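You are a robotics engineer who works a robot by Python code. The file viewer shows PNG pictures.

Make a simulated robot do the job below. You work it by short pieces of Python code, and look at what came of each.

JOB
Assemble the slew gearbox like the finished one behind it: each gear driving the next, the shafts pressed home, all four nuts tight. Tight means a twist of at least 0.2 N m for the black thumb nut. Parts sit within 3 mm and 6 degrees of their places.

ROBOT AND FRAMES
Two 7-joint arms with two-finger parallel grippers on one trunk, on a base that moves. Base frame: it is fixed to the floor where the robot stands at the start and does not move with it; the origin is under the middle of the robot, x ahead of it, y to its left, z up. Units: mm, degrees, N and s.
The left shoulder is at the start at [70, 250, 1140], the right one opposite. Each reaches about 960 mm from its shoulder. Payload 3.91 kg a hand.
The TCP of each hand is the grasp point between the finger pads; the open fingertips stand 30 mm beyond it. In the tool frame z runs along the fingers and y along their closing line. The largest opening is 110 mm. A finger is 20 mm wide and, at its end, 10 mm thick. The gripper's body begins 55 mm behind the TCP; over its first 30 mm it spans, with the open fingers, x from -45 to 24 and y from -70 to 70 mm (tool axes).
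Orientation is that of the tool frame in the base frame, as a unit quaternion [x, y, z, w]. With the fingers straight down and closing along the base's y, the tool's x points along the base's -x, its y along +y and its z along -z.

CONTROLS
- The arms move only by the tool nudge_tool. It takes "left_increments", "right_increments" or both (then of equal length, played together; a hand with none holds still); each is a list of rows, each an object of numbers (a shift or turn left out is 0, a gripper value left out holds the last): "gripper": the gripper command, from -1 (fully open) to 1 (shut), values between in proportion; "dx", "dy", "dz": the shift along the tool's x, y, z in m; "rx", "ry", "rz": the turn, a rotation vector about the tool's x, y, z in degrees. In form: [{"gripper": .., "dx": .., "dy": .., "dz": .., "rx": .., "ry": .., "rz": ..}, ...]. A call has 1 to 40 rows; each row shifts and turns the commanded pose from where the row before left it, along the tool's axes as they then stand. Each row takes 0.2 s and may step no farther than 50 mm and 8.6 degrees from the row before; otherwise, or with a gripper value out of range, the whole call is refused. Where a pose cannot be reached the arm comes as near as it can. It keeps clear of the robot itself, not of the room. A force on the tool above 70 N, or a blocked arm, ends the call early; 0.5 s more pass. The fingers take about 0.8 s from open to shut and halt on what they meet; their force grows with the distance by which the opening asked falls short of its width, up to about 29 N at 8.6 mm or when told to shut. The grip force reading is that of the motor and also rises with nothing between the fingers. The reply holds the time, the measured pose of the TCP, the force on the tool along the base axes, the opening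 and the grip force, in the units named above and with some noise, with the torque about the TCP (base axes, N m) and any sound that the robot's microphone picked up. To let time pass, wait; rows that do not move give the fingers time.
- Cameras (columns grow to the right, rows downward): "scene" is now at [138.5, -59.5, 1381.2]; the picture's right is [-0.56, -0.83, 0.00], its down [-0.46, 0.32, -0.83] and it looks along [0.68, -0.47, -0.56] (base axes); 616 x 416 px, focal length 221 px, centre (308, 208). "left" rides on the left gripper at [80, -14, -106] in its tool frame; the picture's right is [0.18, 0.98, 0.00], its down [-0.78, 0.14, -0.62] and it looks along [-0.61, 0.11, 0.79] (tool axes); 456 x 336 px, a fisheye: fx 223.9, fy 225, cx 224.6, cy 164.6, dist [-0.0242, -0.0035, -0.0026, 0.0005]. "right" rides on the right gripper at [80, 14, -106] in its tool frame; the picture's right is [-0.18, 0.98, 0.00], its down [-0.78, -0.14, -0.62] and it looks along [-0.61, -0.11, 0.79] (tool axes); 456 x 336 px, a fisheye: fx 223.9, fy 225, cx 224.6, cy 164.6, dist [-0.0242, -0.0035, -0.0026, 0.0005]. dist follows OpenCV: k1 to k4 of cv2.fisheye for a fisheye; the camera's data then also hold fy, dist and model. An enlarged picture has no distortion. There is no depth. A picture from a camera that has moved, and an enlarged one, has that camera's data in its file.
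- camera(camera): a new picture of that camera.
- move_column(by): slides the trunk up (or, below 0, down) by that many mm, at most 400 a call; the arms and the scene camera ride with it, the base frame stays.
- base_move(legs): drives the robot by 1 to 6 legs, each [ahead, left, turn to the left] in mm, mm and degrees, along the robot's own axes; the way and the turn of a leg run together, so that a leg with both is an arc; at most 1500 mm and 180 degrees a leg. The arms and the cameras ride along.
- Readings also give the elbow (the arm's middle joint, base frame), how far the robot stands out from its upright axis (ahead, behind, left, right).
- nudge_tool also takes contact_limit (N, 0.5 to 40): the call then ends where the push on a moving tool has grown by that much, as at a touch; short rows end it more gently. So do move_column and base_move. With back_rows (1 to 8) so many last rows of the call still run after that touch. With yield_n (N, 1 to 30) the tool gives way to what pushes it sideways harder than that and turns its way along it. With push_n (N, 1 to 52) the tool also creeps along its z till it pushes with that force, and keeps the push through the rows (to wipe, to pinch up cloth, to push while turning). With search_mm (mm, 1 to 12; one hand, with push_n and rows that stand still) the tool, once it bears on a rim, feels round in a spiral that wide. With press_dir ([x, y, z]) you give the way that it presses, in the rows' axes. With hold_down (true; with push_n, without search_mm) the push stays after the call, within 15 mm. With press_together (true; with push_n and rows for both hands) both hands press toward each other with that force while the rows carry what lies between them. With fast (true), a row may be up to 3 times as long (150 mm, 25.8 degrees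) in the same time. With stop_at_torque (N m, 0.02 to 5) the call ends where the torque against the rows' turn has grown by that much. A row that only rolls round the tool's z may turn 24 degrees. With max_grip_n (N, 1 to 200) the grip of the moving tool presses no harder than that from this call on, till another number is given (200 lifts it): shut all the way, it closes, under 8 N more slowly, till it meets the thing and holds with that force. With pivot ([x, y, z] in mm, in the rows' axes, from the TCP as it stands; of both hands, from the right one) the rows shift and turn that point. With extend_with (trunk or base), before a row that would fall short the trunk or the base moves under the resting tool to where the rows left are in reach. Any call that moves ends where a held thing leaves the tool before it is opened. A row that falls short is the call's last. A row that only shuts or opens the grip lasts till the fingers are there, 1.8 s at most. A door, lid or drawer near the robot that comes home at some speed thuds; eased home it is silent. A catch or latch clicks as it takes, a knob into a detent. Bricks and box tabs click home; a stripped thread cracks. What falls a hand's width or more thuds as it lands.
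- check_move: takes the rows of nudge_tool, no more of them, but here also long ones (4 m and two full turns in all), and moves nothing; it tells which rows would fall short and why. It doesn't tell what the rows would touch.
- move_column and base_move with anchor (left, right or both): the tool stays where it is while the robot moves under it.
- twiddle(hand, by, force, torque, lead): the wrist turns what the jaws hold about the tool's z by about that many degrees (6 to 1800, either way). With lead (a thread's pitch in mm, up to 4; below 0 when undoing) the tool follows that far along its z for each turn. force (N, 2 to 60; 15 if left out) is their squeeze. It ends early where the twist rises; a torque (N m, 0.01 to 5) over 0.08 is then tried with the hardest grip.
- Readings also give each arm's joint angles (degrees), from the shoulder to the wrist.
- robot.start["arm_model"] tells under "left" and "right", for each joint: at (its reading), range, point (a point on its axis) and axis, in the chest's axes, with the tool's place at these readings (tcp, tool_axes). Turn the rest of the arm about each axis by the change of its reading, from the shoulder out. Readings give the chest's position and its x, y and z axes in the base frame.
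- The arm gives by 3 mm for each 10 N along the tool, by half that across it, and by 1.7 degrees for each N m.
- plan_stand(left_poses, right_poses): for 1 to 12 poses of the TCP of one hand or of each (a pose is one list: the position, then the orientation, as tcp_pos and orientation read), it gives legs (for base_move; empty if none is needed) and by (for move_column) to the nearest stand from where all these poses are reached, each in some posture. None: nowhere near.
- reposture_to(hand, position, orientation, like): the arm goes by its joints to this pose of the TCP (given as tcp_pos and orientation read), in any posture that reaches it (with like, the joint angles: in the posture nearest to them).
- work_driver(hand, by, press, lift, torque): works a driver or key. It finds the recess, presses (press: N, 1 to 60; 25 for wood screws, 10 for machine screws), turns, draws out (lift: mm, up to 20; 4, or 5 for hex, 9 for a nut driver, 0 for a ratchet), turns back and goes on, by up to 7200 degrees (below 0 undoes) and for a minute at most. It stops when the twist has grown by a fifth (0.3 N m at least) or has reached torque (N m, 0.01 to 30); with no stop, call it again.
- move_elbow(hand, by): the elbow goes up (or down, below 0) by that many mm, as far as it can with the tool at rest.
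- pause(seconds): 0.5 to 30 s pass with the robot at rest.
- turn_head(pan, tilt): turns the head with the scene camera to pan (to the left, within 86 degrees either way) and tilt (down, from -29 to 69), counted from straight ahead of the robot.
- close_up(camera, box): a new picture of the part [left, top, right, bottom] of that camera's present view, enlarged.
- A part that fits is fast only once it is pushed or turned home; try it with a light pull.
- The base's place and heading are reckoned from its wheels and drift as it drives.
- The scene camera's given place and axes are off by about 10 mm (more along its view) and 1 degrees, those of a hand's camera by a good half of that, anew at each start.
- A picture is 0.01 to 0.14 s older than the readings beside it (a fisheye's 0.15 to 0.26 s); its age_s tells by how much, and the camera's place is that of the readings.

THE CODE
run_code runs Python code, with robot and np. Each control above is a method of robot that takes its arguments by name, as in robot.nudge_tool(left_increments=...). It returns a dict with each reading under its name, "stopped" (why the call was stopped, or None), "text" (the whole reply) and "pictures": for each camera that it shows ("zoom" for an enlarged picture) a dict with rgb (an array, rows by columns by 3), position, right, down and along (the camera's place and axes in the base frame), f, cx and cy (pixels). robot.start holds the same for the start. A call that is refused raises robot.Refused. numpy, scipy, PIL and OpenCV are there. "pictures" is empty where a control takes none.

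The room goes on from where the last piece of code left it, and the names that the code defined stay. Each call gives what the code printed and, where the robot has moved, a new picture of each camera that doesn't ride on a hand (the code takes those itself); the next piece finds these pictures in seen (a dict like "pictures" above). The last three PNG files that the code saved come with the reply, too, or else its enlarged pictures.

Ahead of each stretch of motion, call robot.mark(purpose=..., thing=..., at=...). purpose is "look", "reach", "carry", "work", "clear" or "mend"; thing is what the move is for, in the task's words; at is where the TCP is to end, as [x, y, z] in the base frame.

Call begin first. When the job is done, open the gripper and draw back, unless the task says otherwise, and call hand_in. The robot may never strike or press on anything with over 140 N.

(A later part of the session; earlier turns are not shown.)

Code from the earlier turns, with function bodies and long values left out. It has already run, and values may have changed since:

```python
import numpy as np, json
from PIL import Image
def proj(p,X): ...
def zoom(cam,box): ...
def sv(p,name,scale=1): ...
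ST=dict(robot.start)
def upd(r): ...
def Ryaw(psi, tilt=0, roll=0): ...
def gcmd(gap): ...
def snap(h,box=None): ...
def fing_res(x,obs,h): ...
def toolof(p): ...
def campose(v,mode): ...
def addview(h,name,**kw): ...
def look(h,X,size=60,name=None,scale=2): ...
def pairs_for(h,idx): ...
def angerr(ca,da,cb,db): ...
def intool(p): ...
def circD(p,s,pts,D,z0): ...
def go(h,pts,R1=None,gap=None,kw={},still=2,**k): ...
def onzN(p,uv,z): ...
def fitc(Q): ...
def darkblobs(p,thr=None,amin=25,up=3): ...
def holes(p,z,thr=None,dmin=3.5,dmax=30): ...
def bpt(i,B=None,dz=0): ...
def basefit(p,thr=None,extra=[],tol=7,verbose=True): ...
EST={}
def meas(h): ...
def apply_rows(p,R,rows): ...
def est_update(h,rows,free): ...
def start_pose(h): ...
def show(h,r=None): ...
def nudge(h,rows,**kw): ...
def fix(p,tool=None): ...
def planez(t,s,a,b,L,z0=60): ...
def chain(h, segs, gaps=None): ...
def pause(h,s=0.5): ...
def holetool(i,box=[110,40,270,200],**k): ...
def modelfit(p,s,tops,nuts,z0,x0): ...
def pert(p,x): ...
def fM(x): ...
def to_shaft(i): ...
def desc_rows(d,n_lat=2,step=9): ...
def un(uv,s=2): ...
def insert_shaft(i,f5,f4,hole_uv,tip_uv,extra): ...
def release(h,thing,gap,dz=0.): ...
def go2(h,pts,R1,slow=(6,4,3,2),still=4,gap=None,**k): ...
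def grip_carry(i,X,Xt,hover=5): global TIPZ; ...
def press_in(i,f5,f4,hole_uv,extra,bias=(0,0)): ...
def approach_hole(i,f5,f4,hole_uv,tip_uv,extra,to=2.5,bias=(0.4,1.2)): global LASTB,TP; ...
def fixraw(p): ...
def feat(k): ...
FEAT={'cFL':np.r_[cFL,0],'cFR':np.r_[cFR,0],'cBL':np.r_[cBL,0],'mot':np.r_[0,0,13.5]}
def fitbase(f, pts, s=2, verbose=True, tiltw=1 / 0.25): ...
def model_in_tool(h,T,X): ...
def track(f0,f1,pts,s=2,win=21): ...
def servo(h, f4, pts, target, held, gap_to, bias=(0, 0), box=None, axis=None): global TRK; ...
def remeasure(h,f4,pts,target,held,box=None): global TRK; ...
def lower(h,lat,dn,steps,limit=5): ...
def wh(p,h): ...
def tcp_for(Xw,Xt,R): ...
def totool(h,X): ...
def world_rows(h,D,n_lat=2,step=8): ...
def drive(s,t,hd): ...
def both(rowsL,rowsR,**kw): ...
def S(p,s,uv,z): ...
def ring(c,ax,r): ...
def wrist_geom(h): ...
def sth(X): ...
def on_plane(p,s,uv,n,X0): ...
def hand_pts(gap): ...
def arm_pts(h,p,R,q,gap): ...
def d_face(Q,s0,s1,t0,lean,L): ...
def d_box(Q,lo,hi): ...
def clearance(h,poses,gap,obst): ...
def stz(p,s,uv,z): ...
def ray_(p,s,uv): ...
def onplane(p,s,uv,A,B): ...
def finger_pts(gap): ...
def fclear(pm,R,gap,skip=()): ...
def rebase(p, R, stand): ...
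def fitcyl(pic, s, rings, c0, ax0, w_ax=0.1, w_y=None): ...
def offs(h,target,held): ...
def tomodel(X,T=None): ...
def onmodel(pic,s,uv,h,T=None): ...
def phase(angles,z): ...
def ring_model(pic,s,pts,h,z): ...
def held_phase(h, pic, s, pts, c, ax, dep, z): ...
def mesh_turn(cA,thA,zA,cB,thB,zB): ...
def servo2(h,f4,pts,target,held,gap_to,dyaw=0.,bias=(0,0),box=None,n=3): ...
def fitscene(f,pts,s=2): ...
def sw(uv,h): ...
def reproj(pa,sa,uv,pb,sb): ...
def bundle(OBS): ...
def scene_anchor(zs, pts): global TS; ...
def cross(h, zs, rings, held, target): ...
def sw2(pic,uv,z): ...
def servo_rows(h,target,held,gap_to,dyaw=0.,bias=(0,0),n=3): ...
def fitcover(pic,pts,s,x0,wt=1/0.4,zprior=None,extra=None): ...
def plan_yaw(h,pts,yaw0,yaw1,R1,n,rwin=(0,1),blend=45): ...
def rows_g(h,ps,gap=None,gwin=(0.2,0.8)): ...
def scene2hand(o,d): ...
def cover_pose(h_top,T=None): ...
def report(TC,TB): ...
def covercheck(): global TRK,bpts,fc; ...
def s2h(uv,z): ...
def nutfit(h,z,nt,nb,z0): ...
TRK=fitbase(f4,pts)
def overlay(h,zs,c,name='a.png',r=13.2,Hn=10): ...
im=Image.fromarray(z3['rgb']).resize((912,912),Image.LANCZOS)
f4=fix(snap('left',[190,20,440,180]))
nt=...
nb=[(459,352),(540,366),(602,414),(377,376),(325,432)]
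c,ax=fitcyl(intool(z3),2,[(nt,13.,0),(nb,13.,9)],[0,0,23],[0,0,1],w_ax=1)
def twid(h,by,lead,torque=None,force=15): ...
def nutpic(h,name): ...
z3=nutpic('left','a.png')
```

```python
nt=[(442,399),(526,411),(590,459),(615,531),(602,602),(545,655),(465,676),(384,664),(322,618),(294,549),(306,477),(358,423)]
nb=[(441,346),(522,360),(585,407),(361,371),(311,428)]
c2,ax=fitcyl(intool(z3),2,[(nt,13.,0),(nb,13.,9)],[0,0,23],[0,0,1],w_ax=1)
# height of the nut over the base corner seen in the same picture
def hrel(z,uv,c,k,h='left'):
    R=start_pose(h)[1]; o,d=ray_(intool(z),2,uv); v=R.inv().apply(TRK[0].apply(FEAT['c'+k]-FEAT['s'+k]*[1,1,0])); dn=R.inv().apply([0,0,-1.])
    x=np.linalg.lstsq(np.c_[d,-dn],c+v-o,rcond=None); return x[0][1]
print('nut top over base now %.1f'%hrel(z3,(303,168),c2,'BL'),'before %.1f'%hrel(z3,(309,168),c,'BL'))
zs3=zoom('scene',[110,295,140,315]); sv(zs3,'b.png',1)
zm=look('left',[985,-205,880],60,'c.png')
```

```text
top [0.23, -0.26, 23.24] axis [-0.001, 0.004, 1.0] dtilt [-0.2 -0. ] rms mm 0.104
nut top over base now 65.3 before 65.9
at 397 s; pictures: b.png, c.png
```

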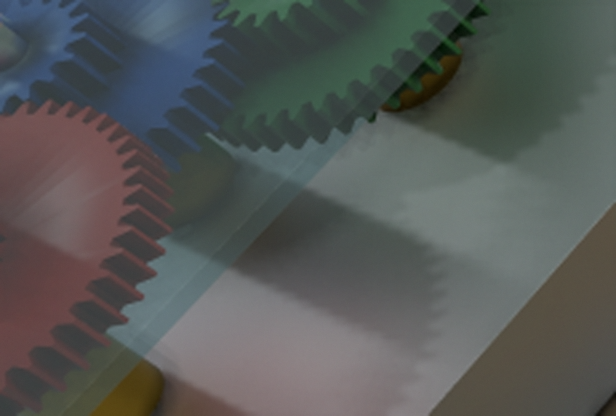

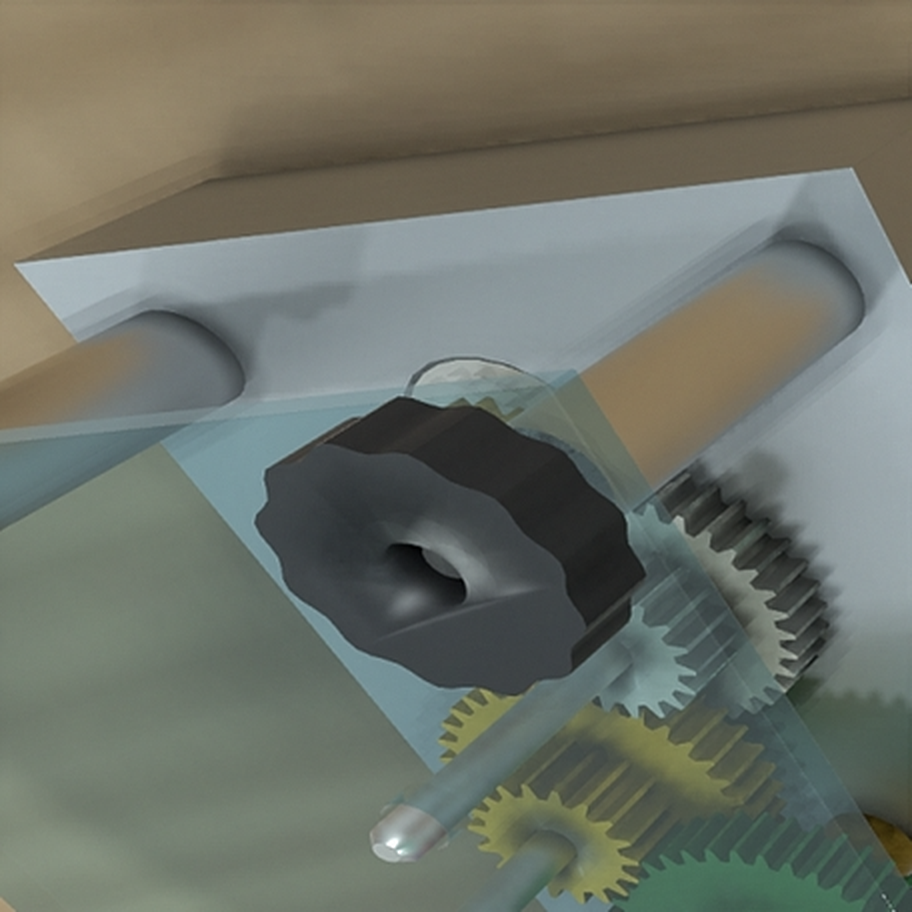

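```python
r=twid('left',1800,1.0,torque=0.3)
z3=nutpic('left','a.png')
```

```text
left t 449.8 pos [ 905.59 -317.6   919.14] yaw -153.12 lean [-0.57  0.98] F [-0.4, 0.2, -0.1] T [0.02, -0.03, 0.0] gap 38.3 gf 0.1 stopped: it turns too hard, or the strokes slip, at about 0.25 N m
   >> ['fingers rolled: 620.0', 'strokes: 6', 'stopped: it turns too hard, or the strokes slip, at about 0.25 N m'] [60.8, 46.3, -61.2, 123.9, 76.9, -107.2, -82.5]
at 450 s; pictures: scene, a.png
```

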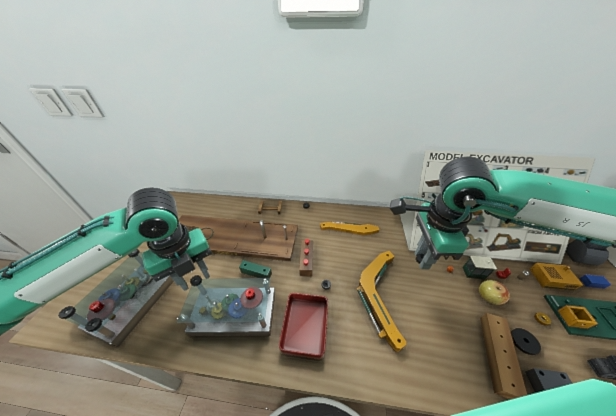

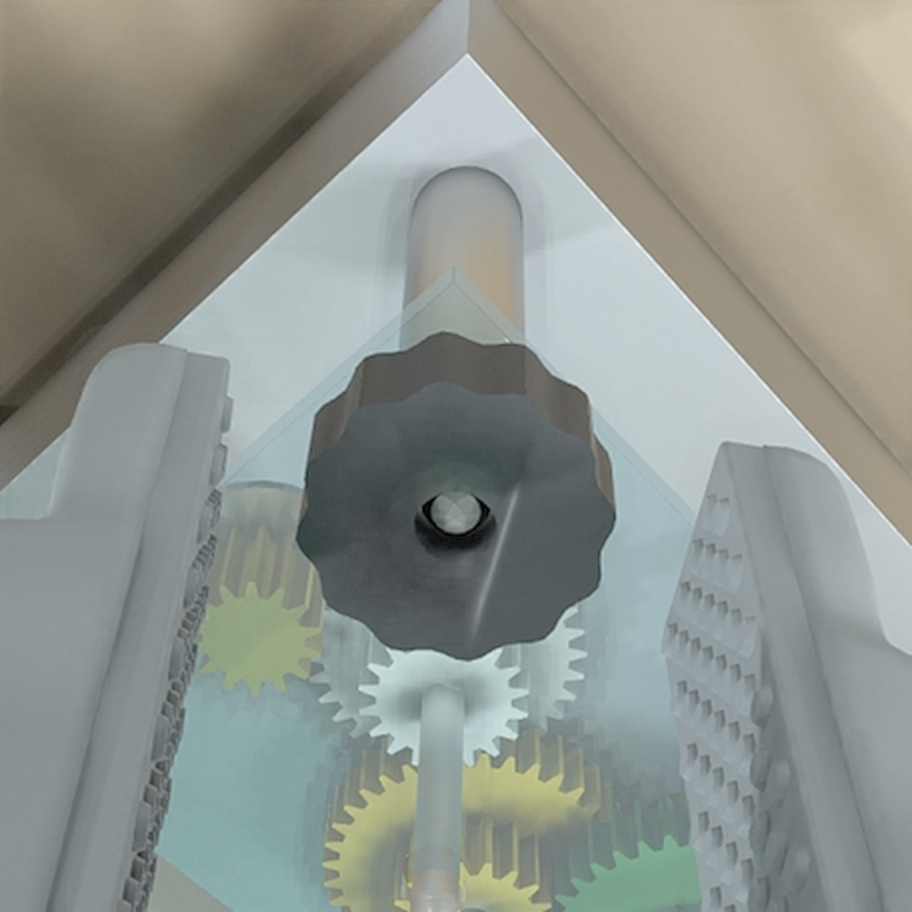

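```python
nt=[(444,382),(527,396),(590,444),(615,516),(601,586),(547,640),(467,660),(386,647),(324,604),(297,535),(309,463),(361,407)]
nb=[(444,332),(524,345),(586,393),(365,356),(315,411)]
c3,ax=fitcyl(intool(z3),2,[(nt,13.,0),(nb,13.,9)],[0,0,23],[0,0,1],w_ax=1)
zs=zoom('scene',[172,262,280,336]); sv(zs,'a.png',2)
zs3=zoom('scene',[178,268,216,294]); im=Image.fromarray(zs3['rgb']).resize((1232,832),Image.LANCZOS); Image.fromarray((255*(np.array(im)/255.)**0.6).astype(np.uint8)).save('b.png')
zs4=zoom('scene',[55,295,115,335]); im=Image.fromarray(zs4['rgb']).resize((1232,832),Image.LANCZOS); Image.fromarray((255*(np.array(im)/255.)**0.6).astype(np.uint8)).save('c.png')
```

```text
top [0.6, -0.22, 25.08] axis [-0.002, 0.006, 1.0] dtilt [-0.4 -0.1] rms mm 0.097
at 450 s; pictures: a.png, b.png, c.png
```

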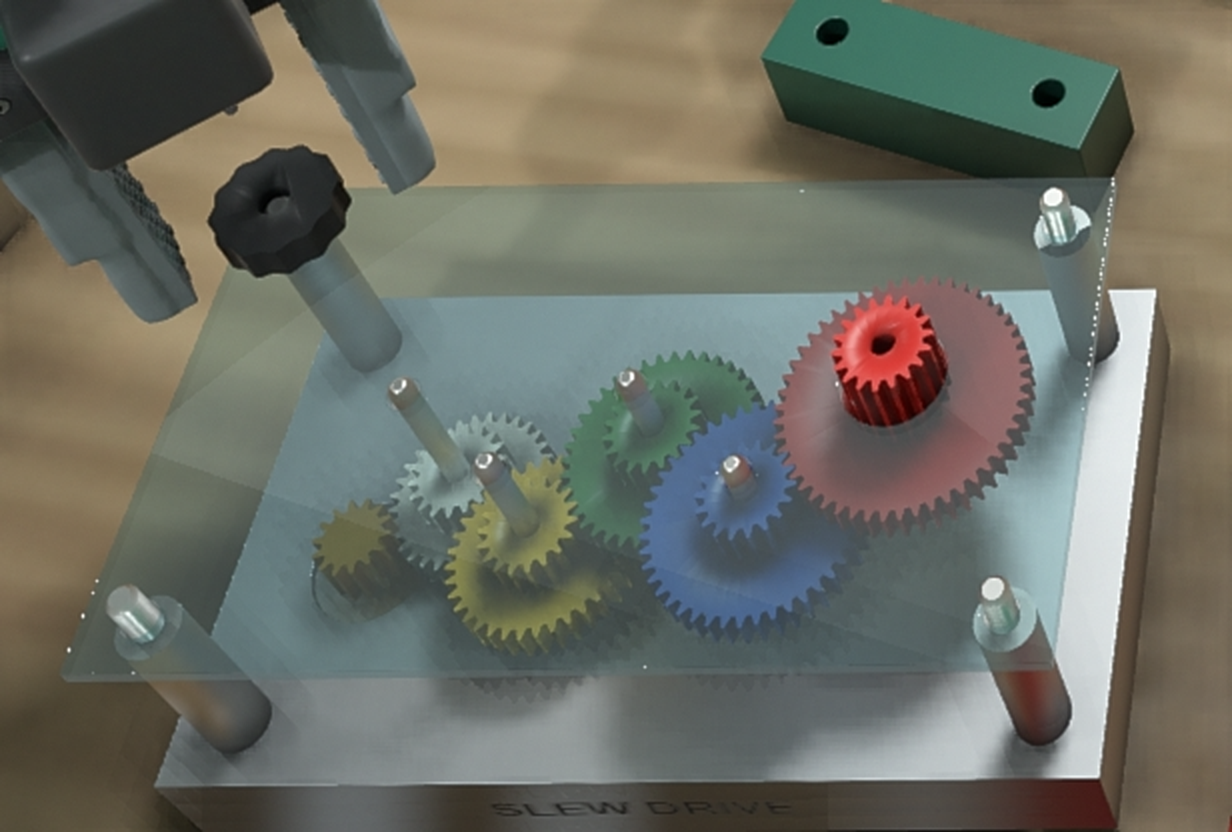

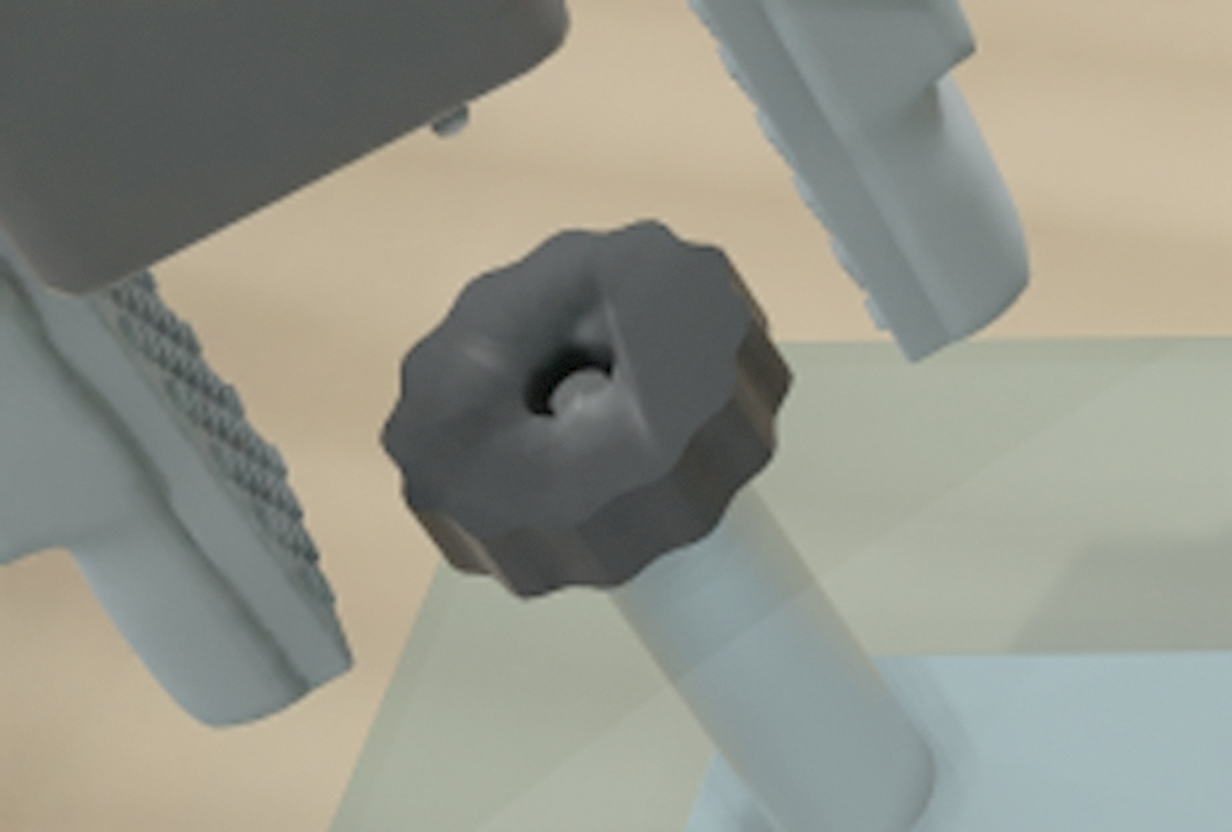

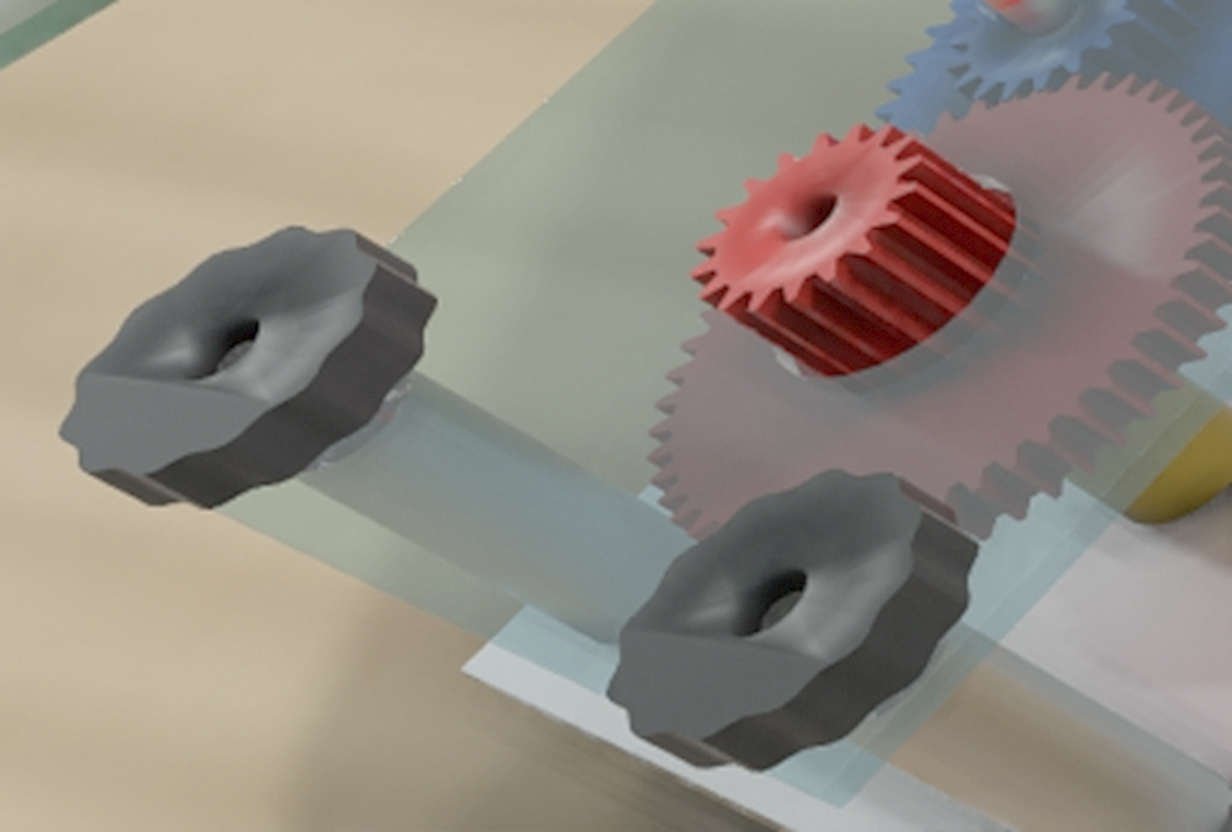

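```python
nudge('left',[dict(dz=0.002,dx=0.0004),dict(dz=0.002)],max_grip_n=200)
r=twid('left',60,1.0,torque=0.32,force=30)
z3=nutpic('left','a.png')
zs=zoom('scene',[172,262,280,336]); sv(zs,'b.png',2)
```

```text
left t 450.7 pos [ 906.13 -318.23  915.57] yaw -153.12 lean [-0.53  0.96] F [-0.9, 0.2, 0.7] T [0.01, 0.01, -0.04] gap 38.3 gf 0.0 stopped: None
   innov [ 0.5 -1.8  0.9] [-0.08, 0.06, -0.01]
left t 460.5 pos [ 905.74 -317.79  915.82] yaw -165.67 lean [-0.63  0.92] F [-0.3, 0.4, 0.0] T [0.02, -0.01, 0.0] gap 38.3 gf 0.1 stopped: the twist at the wrist rose to the torque asked for
   >> ['fingers rolled: 2.0', 'strokes: 2', 'stopped: the twist at the wrist rose to the torque asked for'] [64.0, 47.6, -65.7, 123.8, 78.1, -104.1, -94.6]
at 461 s; pictures: scene, a.png, b.png
```

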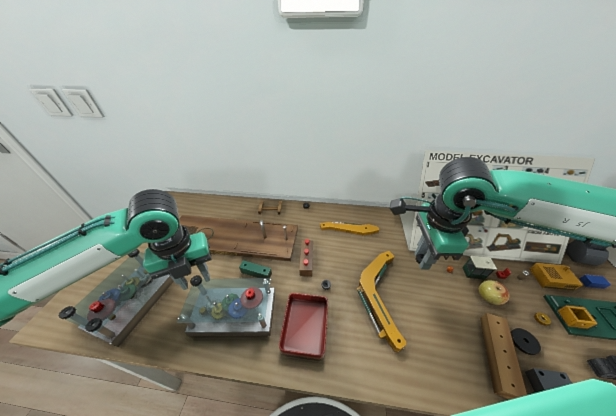

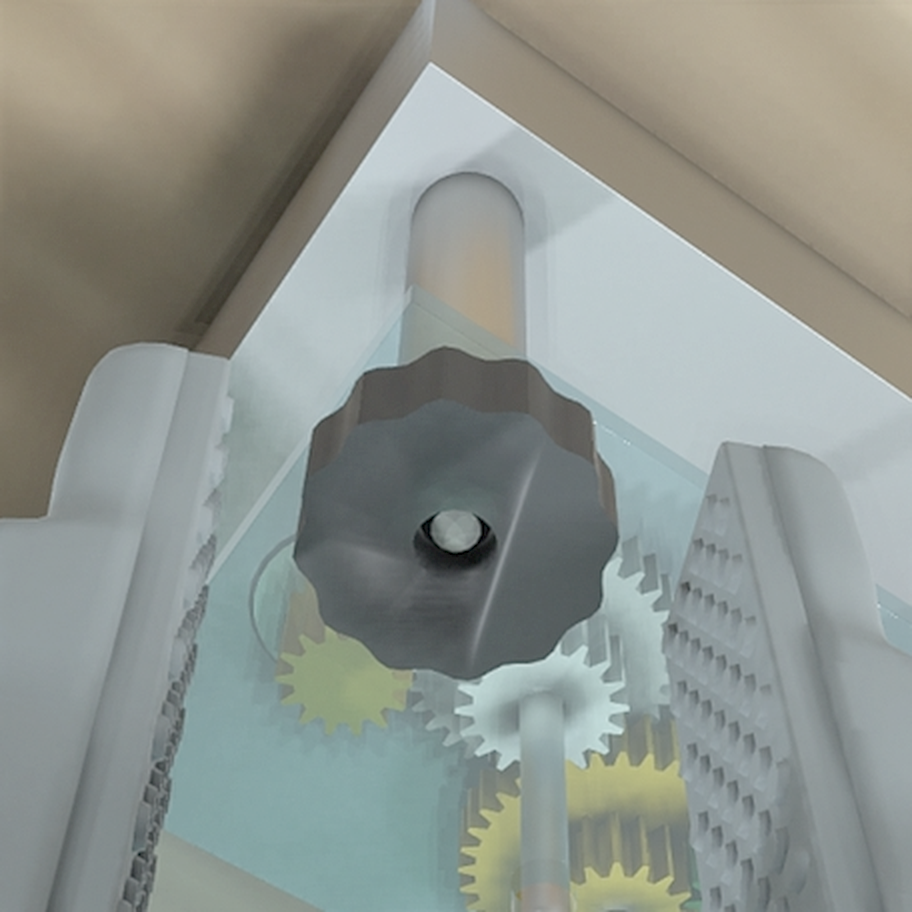

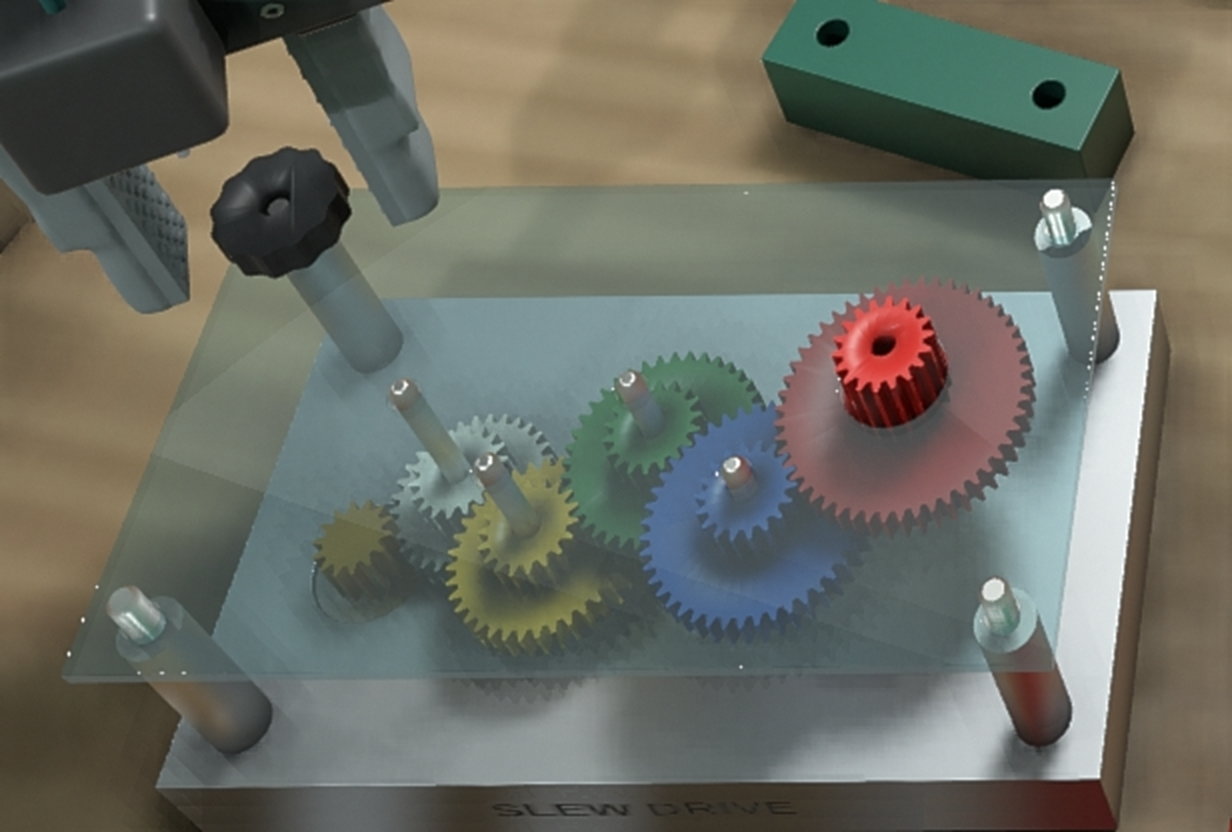

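```python
TS=fitscene(zs,{'sFL':(123,600),'sBR':(1056,200),'sFR':(993,589),'t1':(401,389),'t2':(486,464),'t3':(628,378),'t4':(734,465),'cFL':(156,787),'cFR':(1101,779),'cBR':(1156,290)})
zn=zoom('scene',[306,270,348,298]); sv(zn,'a.png',2)
```

```text
base [856.94, -328.82, 827.56, -0.09, -0.7, -0.26] px res [0.5 1.8 1.7 1.4 2.  1.1 0.4 1.5 1.6 0.5]
at 461 s; pictures: a.png
```

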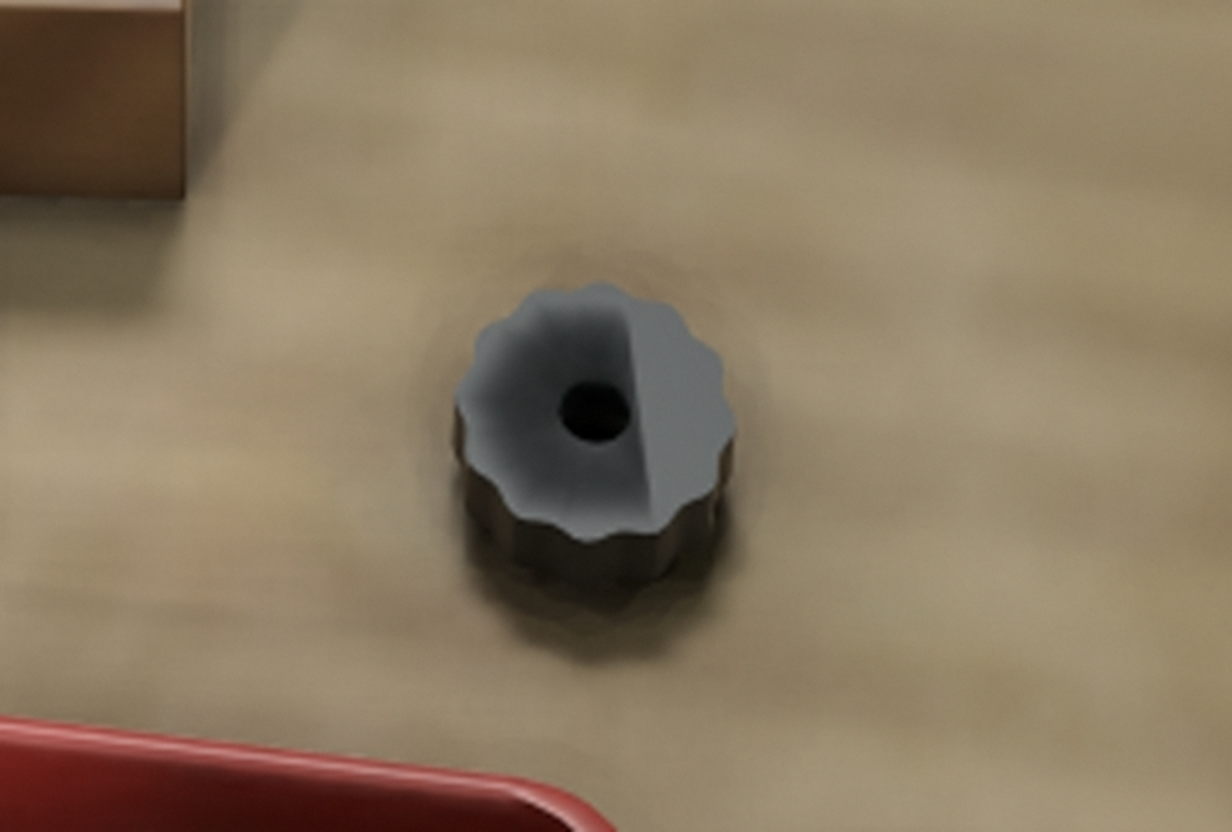

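```python
lob=[(602,282),(671,305),(719,355),(736,423),(713,484),(657,530),(588,541),(518,516),(469,465),(455,398),(479,334),(534,291)]
Q=np.array([sw2(zn,uv,811.5) for uv in lob]); NM=Q.mean(0); th,q=phase(np.arctan2(*(Q-NM)[:,:2].T[::-1]),12); th=np.degrees(th)
print(NM,2*np.linalg.norm((Q-NM)[:,:2],axis=1).mean(),th,q); yw=-110+((th+15+110+15)%30-15); print(yw)
p0=start_pose('left')[0]; pn=np.r_[NM[:2],850]
robot.mark(purpose='reach',thing='black thumb nut',at=[float(NM[0]),float(NM[1]),833.])
r=go2('left',[p0+[0,0,45],np.r_[NM[:2],955],pn],Ryaw(yw),gap=42,step=38,blend=40,rwin=(0.08,0.75),slow=(5,3))
if r: z2=nutpic('left','a.png')
```

```text
[ 882.1 -634.2  812. ] 26.01112895140176 13.531771302171668 0.9906051054298418
-121.46822869782832
left t 464.6 pos [ 882.62 -634.64  849.32] yaw -121.42 lean [0.07 0.03] F [-0.5, -0.1, -0.3] T [-0.01, -0.03, -0.01] gap 41.5 gf 0.1 stopped: None
   innov [ 1.1 -1.  -1.4] [-0.12, 0.16, -0.12]
   meanF [0.04, 0.06, -0.21]
at 465 s; pictures: scene, a.png
```

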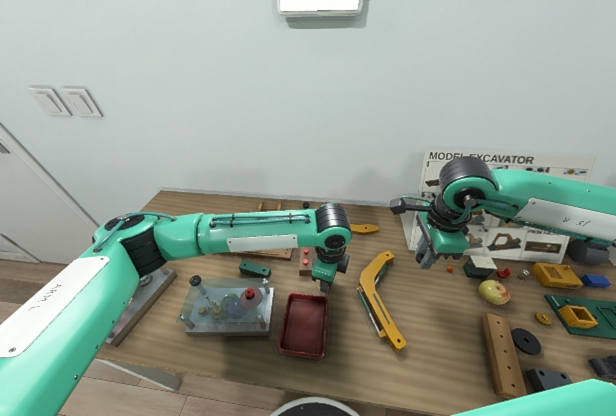

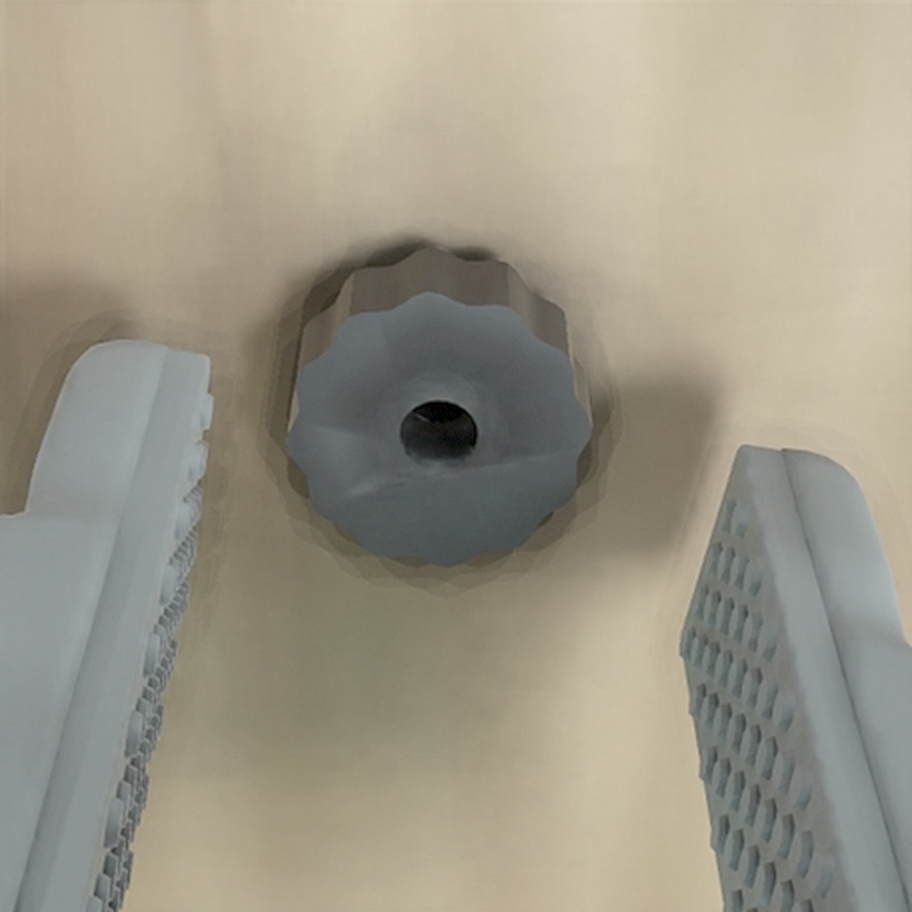

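```python
nt=[(431,292),(509,306),(569,354),(591,424),(575,495),(521,547),(447,567),(370,554),(312,508),(287,441),(301,370),(353,315)]
nb=[(430,247),(506,261),(564,310),(353,271),(303,325)]
c,ax=fitcyl(intool(z2),2,[(nt,13.,0),(nb,13.,9)],[0,0,37],[0,0,1],w_ax=5)
d=np.array([c[0]-0.2,c[1],c[2]-20.8]); print(d,'TCP z end',start_pose('left')[0][2]-d[2])
if np.linalg.norm(d[:2])<5 and 13<d[2]<18:
    nudge('left',desc_rows(d,2,5)+[{}]*3); z2=nutpic('left','a.png')
```

```text
top [2.68, -2.07, 36.19] axis [-0.001, -0.007, 1.0] dtilt [ 0.4 -0. ] rms mm 0.079
[ 2.5 -2.1 15.4] TCP z end 833.9281814217467
left t 466.3 pos [ 881.59 -631.21  834.17] yaw -121.43 lean [0.11 0.07] F [-0.2, 0.3, -0.2] T [0.01, 0.0, 0.01] gap 41.5 gf 0.0 stopped: None
   innov [-1.1  0.5  0.5] [-0.05, 0.19, 0.01]
   meanF [-0.29, -0.15, -0.32]
at 466 s; pictures: scene, a.png
```

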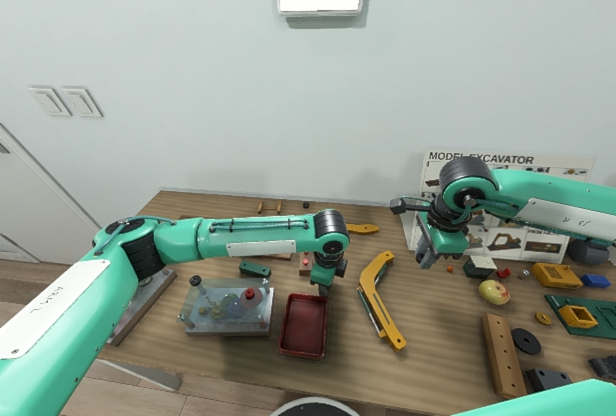

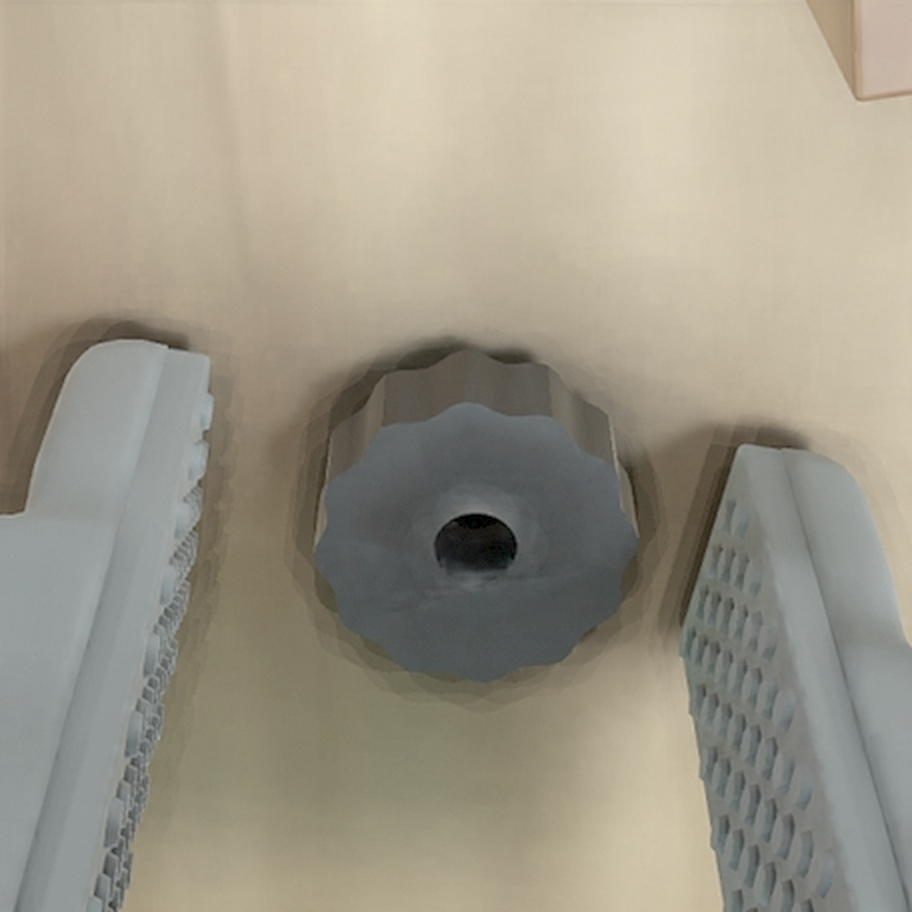

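```python
nt=[(466,402),(551,416),(615,466),(639,539),(621,609),(564,661),(484,682),(402,668),(339,622),(313,551),(327,478),(382,427)]
nb=[(466,349),(547,364),(608,413),(385,374),(332,430)]
c,ax=fitcyl(intool(z2),2,[(nt,13.,0),(nb,13.,9)],[0,0,21],[0,0,1],w_ax=5)
```

```text
top [0.78, 1.37, 22.08] axis [-0.001, -0.0, 1.0] dtilt [ 0. -0.] rms mm 0.074
at 466 s; pictures: none, as the robot has not moved
```

```python
nudge('left',[dict(dx=0.0005,dy=0.0008,dz=0.0008,gripper=gcmd(36)),dict(gripper=1.)],max_grip_n=25)
z2=nutpic('left','c.png')
RN=Ryaw(-97); tg=TRK[0].apply(feat('sFL'))+TRK[1]; pn=tcp_for(tg+[0,0,9],[0.3,0,33.3],RN); p0=start_pose('left')[0]
robot.mark(purpose='carry',thing='black thumb nut',at=[float(x) for x in pn-[0,0,14]])
r=go2('left',[p0+[0,0,122],pn+[10,-20,24],pn],RN,step=38,blend=45,rwin=(0.15,0.85),slow=(5,3,2)) if 22<ST['left_finger_gap']<27 else None
if r:
    print(ST['left_joint angles'])
    BXN=[175,70,335,190]; f4=fix(snap('left',BXN)); sv(f4,'a.png',2)
    z3=nutpic('left','c.png')
    zs3=zoom('scene',[160,298,202,326]); im=Image.fromarray(zs3['rgb']).resize((1232,832),Image.LANCZOS); Image.fromarray((255*(np.array(im)/255.)**0.6).astype(np.uint8)).save('b.png')
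    print({k:np.round(proj(f4,TRK[0].apply(feat(k))+TRK[1])[0]*2) for k in ['t1','t2','t3','t4','mot','sFL','sBL','cFL','cBL','sBR','sFR']})
```

```text
left t 467.4 pos [ 882.52 -631.33  833.22] yaw -121.43 lean [0.05 0.12] F [-0.1, 0.3, 0.2] T [0.01, -0.02, 0.01] gap 24.5 gf 22.5 stopped: None
   innov [-0.  -0.3 -0.3] [0.24, 0.02, 0.01]
left t 471.7 pos [ 827.64 -303.89  930.2 ] yaw -96.98 lean [ 0.01 -0.05] F [-0.7, 0.7, -0.2] T [-0.02, 0.0, 0.0] gap 24.3 gf 22.1 stopped: None
   innov [ 1.1 -0.2 -2.4] [-0.05, -0.14, -0.06]
   meanF [-0.2, -0.08, -0.2]
[76.0, 56.9, -79.0, 137.7, 84.1, -94.9, -17.2]
{'t1': array([456., 679.]), 't2': array([340., 753.]), 't3': array([388., 850.]), 't4': array([274., 915.]), 'mot': array([403., 456.]), 'sFL': array([264., 468.]), 'sBL': array([754., 571.]), 'cFL': array([219., 235.]), 'cBL': array([734., 358.]), 'sBR': array([ 430., 1108.]), 'sFR': array([ 110., 1065.])}
at 472 s; pictures: scene, a.png, c.png, b.png
```

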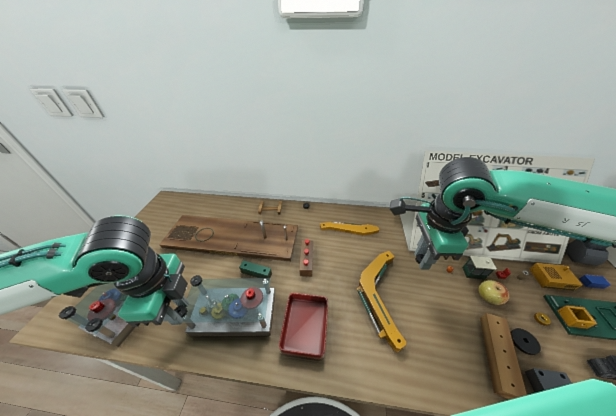

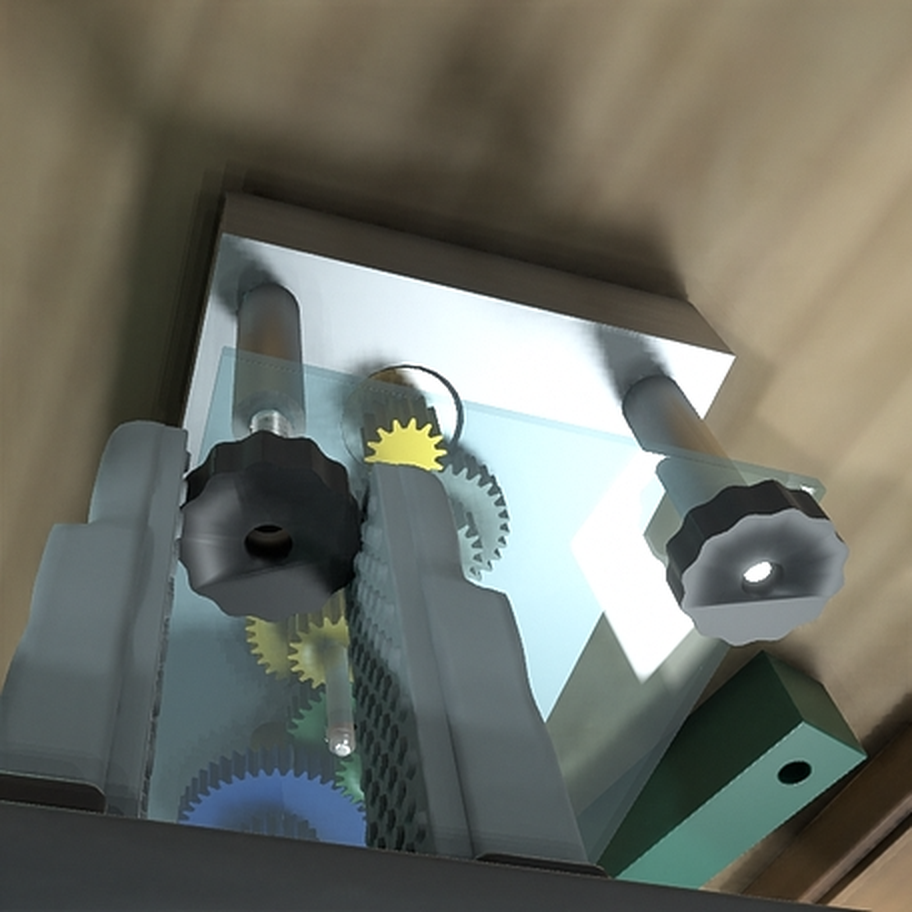

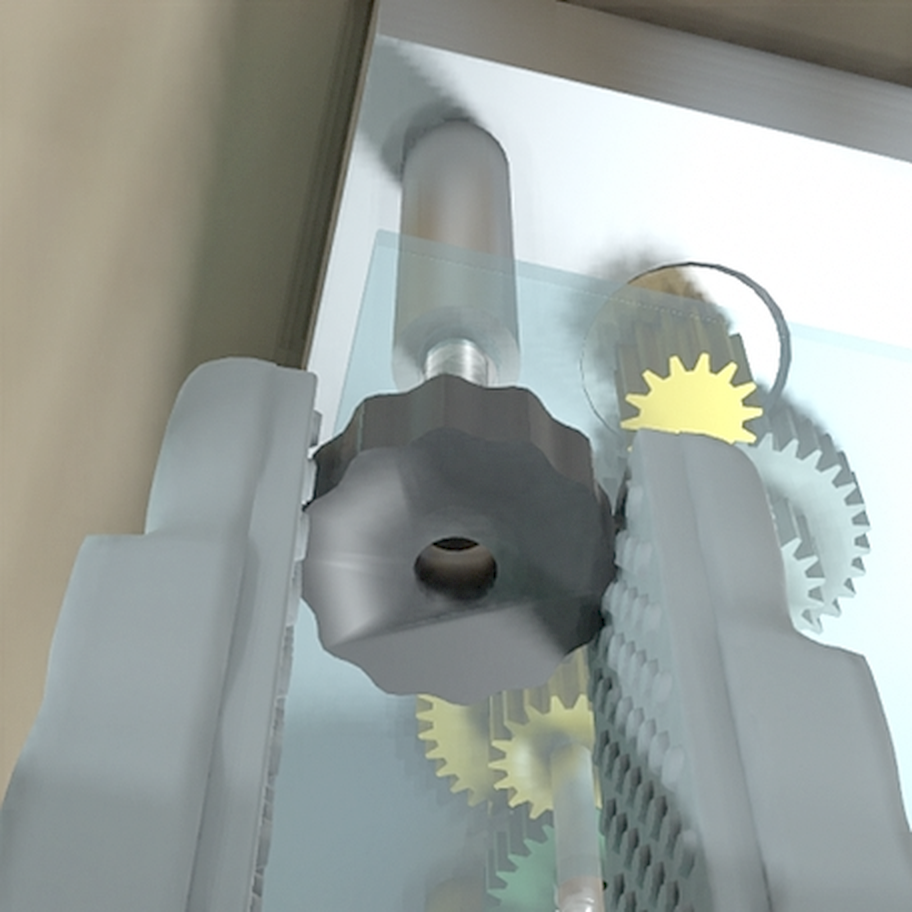

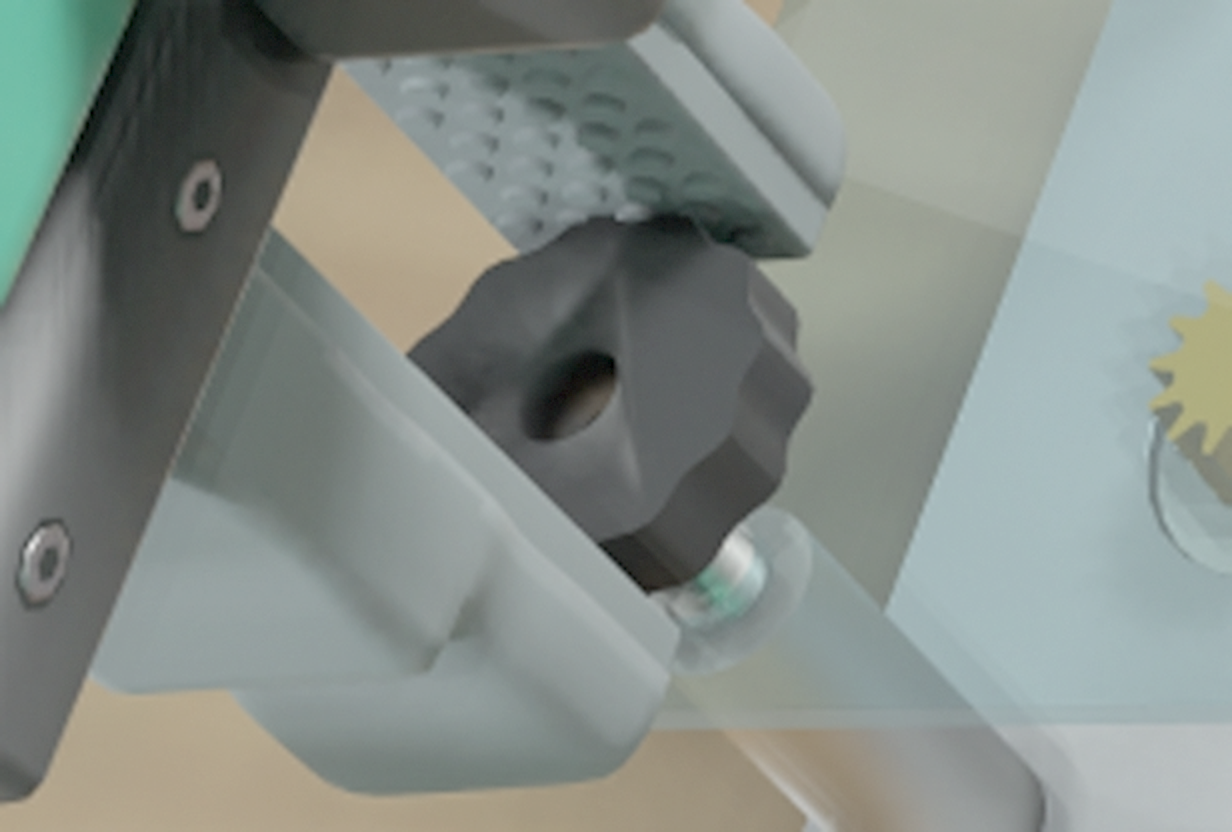

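```python
pts={'cFL':(222,233),'cBL':(735,356),'t2':(342,746),'sBL':(758,572),'mot':reproj(z3,2,(691,414),f4,2)}
TRK=fitbase(f4,pts)
nt=[(447,430),(531,443),(595,494),(603,633),(545,684),(464,703),(382,691),(320,643),(363,453)]; nb=[(446,375),(526,388),(589,440),(364,397),(312,458)]
cN,aN=fitcyl(intool(z3),2,[(nt,13.,0),(nb,13.,9),([(415,568),(497,568),(456,537)],3.25,0)],[0,0,21],[0,0,1],w_ax=5); HN0=cN+12*aN
offs('left',feat('sFL'),HN0)
for k in ('FL','FR','BL','BR'): FEAT['h'+k]=np.r_[FEAT['s'+k][:2],48.]
scene_anchor(zs3,{'hFL':(738,590)})
HN=cross('left',zs3,[([(490,268),(595,218),(692,217),(753,262),(765,346),(730,440),(647,527)],12.9,12),([(799,322),(814,392),(782,483),(695,577)],12.9,3),([(571,396)],0.,12)],HN0,feat('sFL')); print(HN0,HN)
offs('left',feat('sFL'),HN);
```

```text
base [ 855.98 -324.53  827.61   -0.51    0.21    0.18] px res [0.7 0.8 4.2 2.1 0.1]
top [-1.32, 0.18, 21.39] axis [0.001, -0.001, 1.0] dtilt [0.1 0.1] rms mm 0.125
lateral [1.94, -0.41, -0.01] gap 7.1 dn [0.004, -0.004, 1.0]
shift [-0.  -0.6  0.1] res [-0.  0.]
hand only [0.19, -1.97, 7.13] | both: scene [-0.14, -1.28, 8.13] hand [0.15, -1.39, 8.13] rms 0.12
[-1.3  0.2 33.4] [-0.7 -0.1 32.4]
lateral [1.33, -0.15, -0.01] gap 8.1 dn [0.004, -0.004, 1.0]
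at 472 s; pictures: none, as the robot has not moved
```

```python
HN=np.array([-0.9,0.,32.8]); cN=HN-[0,0,12]; pts.pop('mot')
f4,pts,lat,ax,dn=servo2('left',f4,pts,feat('sFL'),HN,2.8,0,box=BXN,n=3)
zs3=zoom('scene',[160,298,202,326]); overlay('left',zs3,cN,'c.png',r=12.9,Hn=9)
```

```text
left t 473.0 pos [ 827.73 -301.71  925.98] yaw -96.96 lean [ 0.   -0.09] F [-0.6, -0.4, 0.3] T [-0.03, 0.01, -0.02] gap 24.3 gf 22.3 stopped: None
   innov [0.3 1.2 1.4] [0.01, -0.12, -0.05]
   meanF [0.16, 0.56, -0.03]
base [ 855.69 -325.28  828.2    -0.49    0.21    0.2 ] px res [0.8 0.8 4.3 2.1]
tracked ['cFL', 'cBL', 't2', 'sBL'] lateral [-1.4 -0.3  0. ] gap 2.9
at 473 s; pictures: scene, b.png, c.png
```

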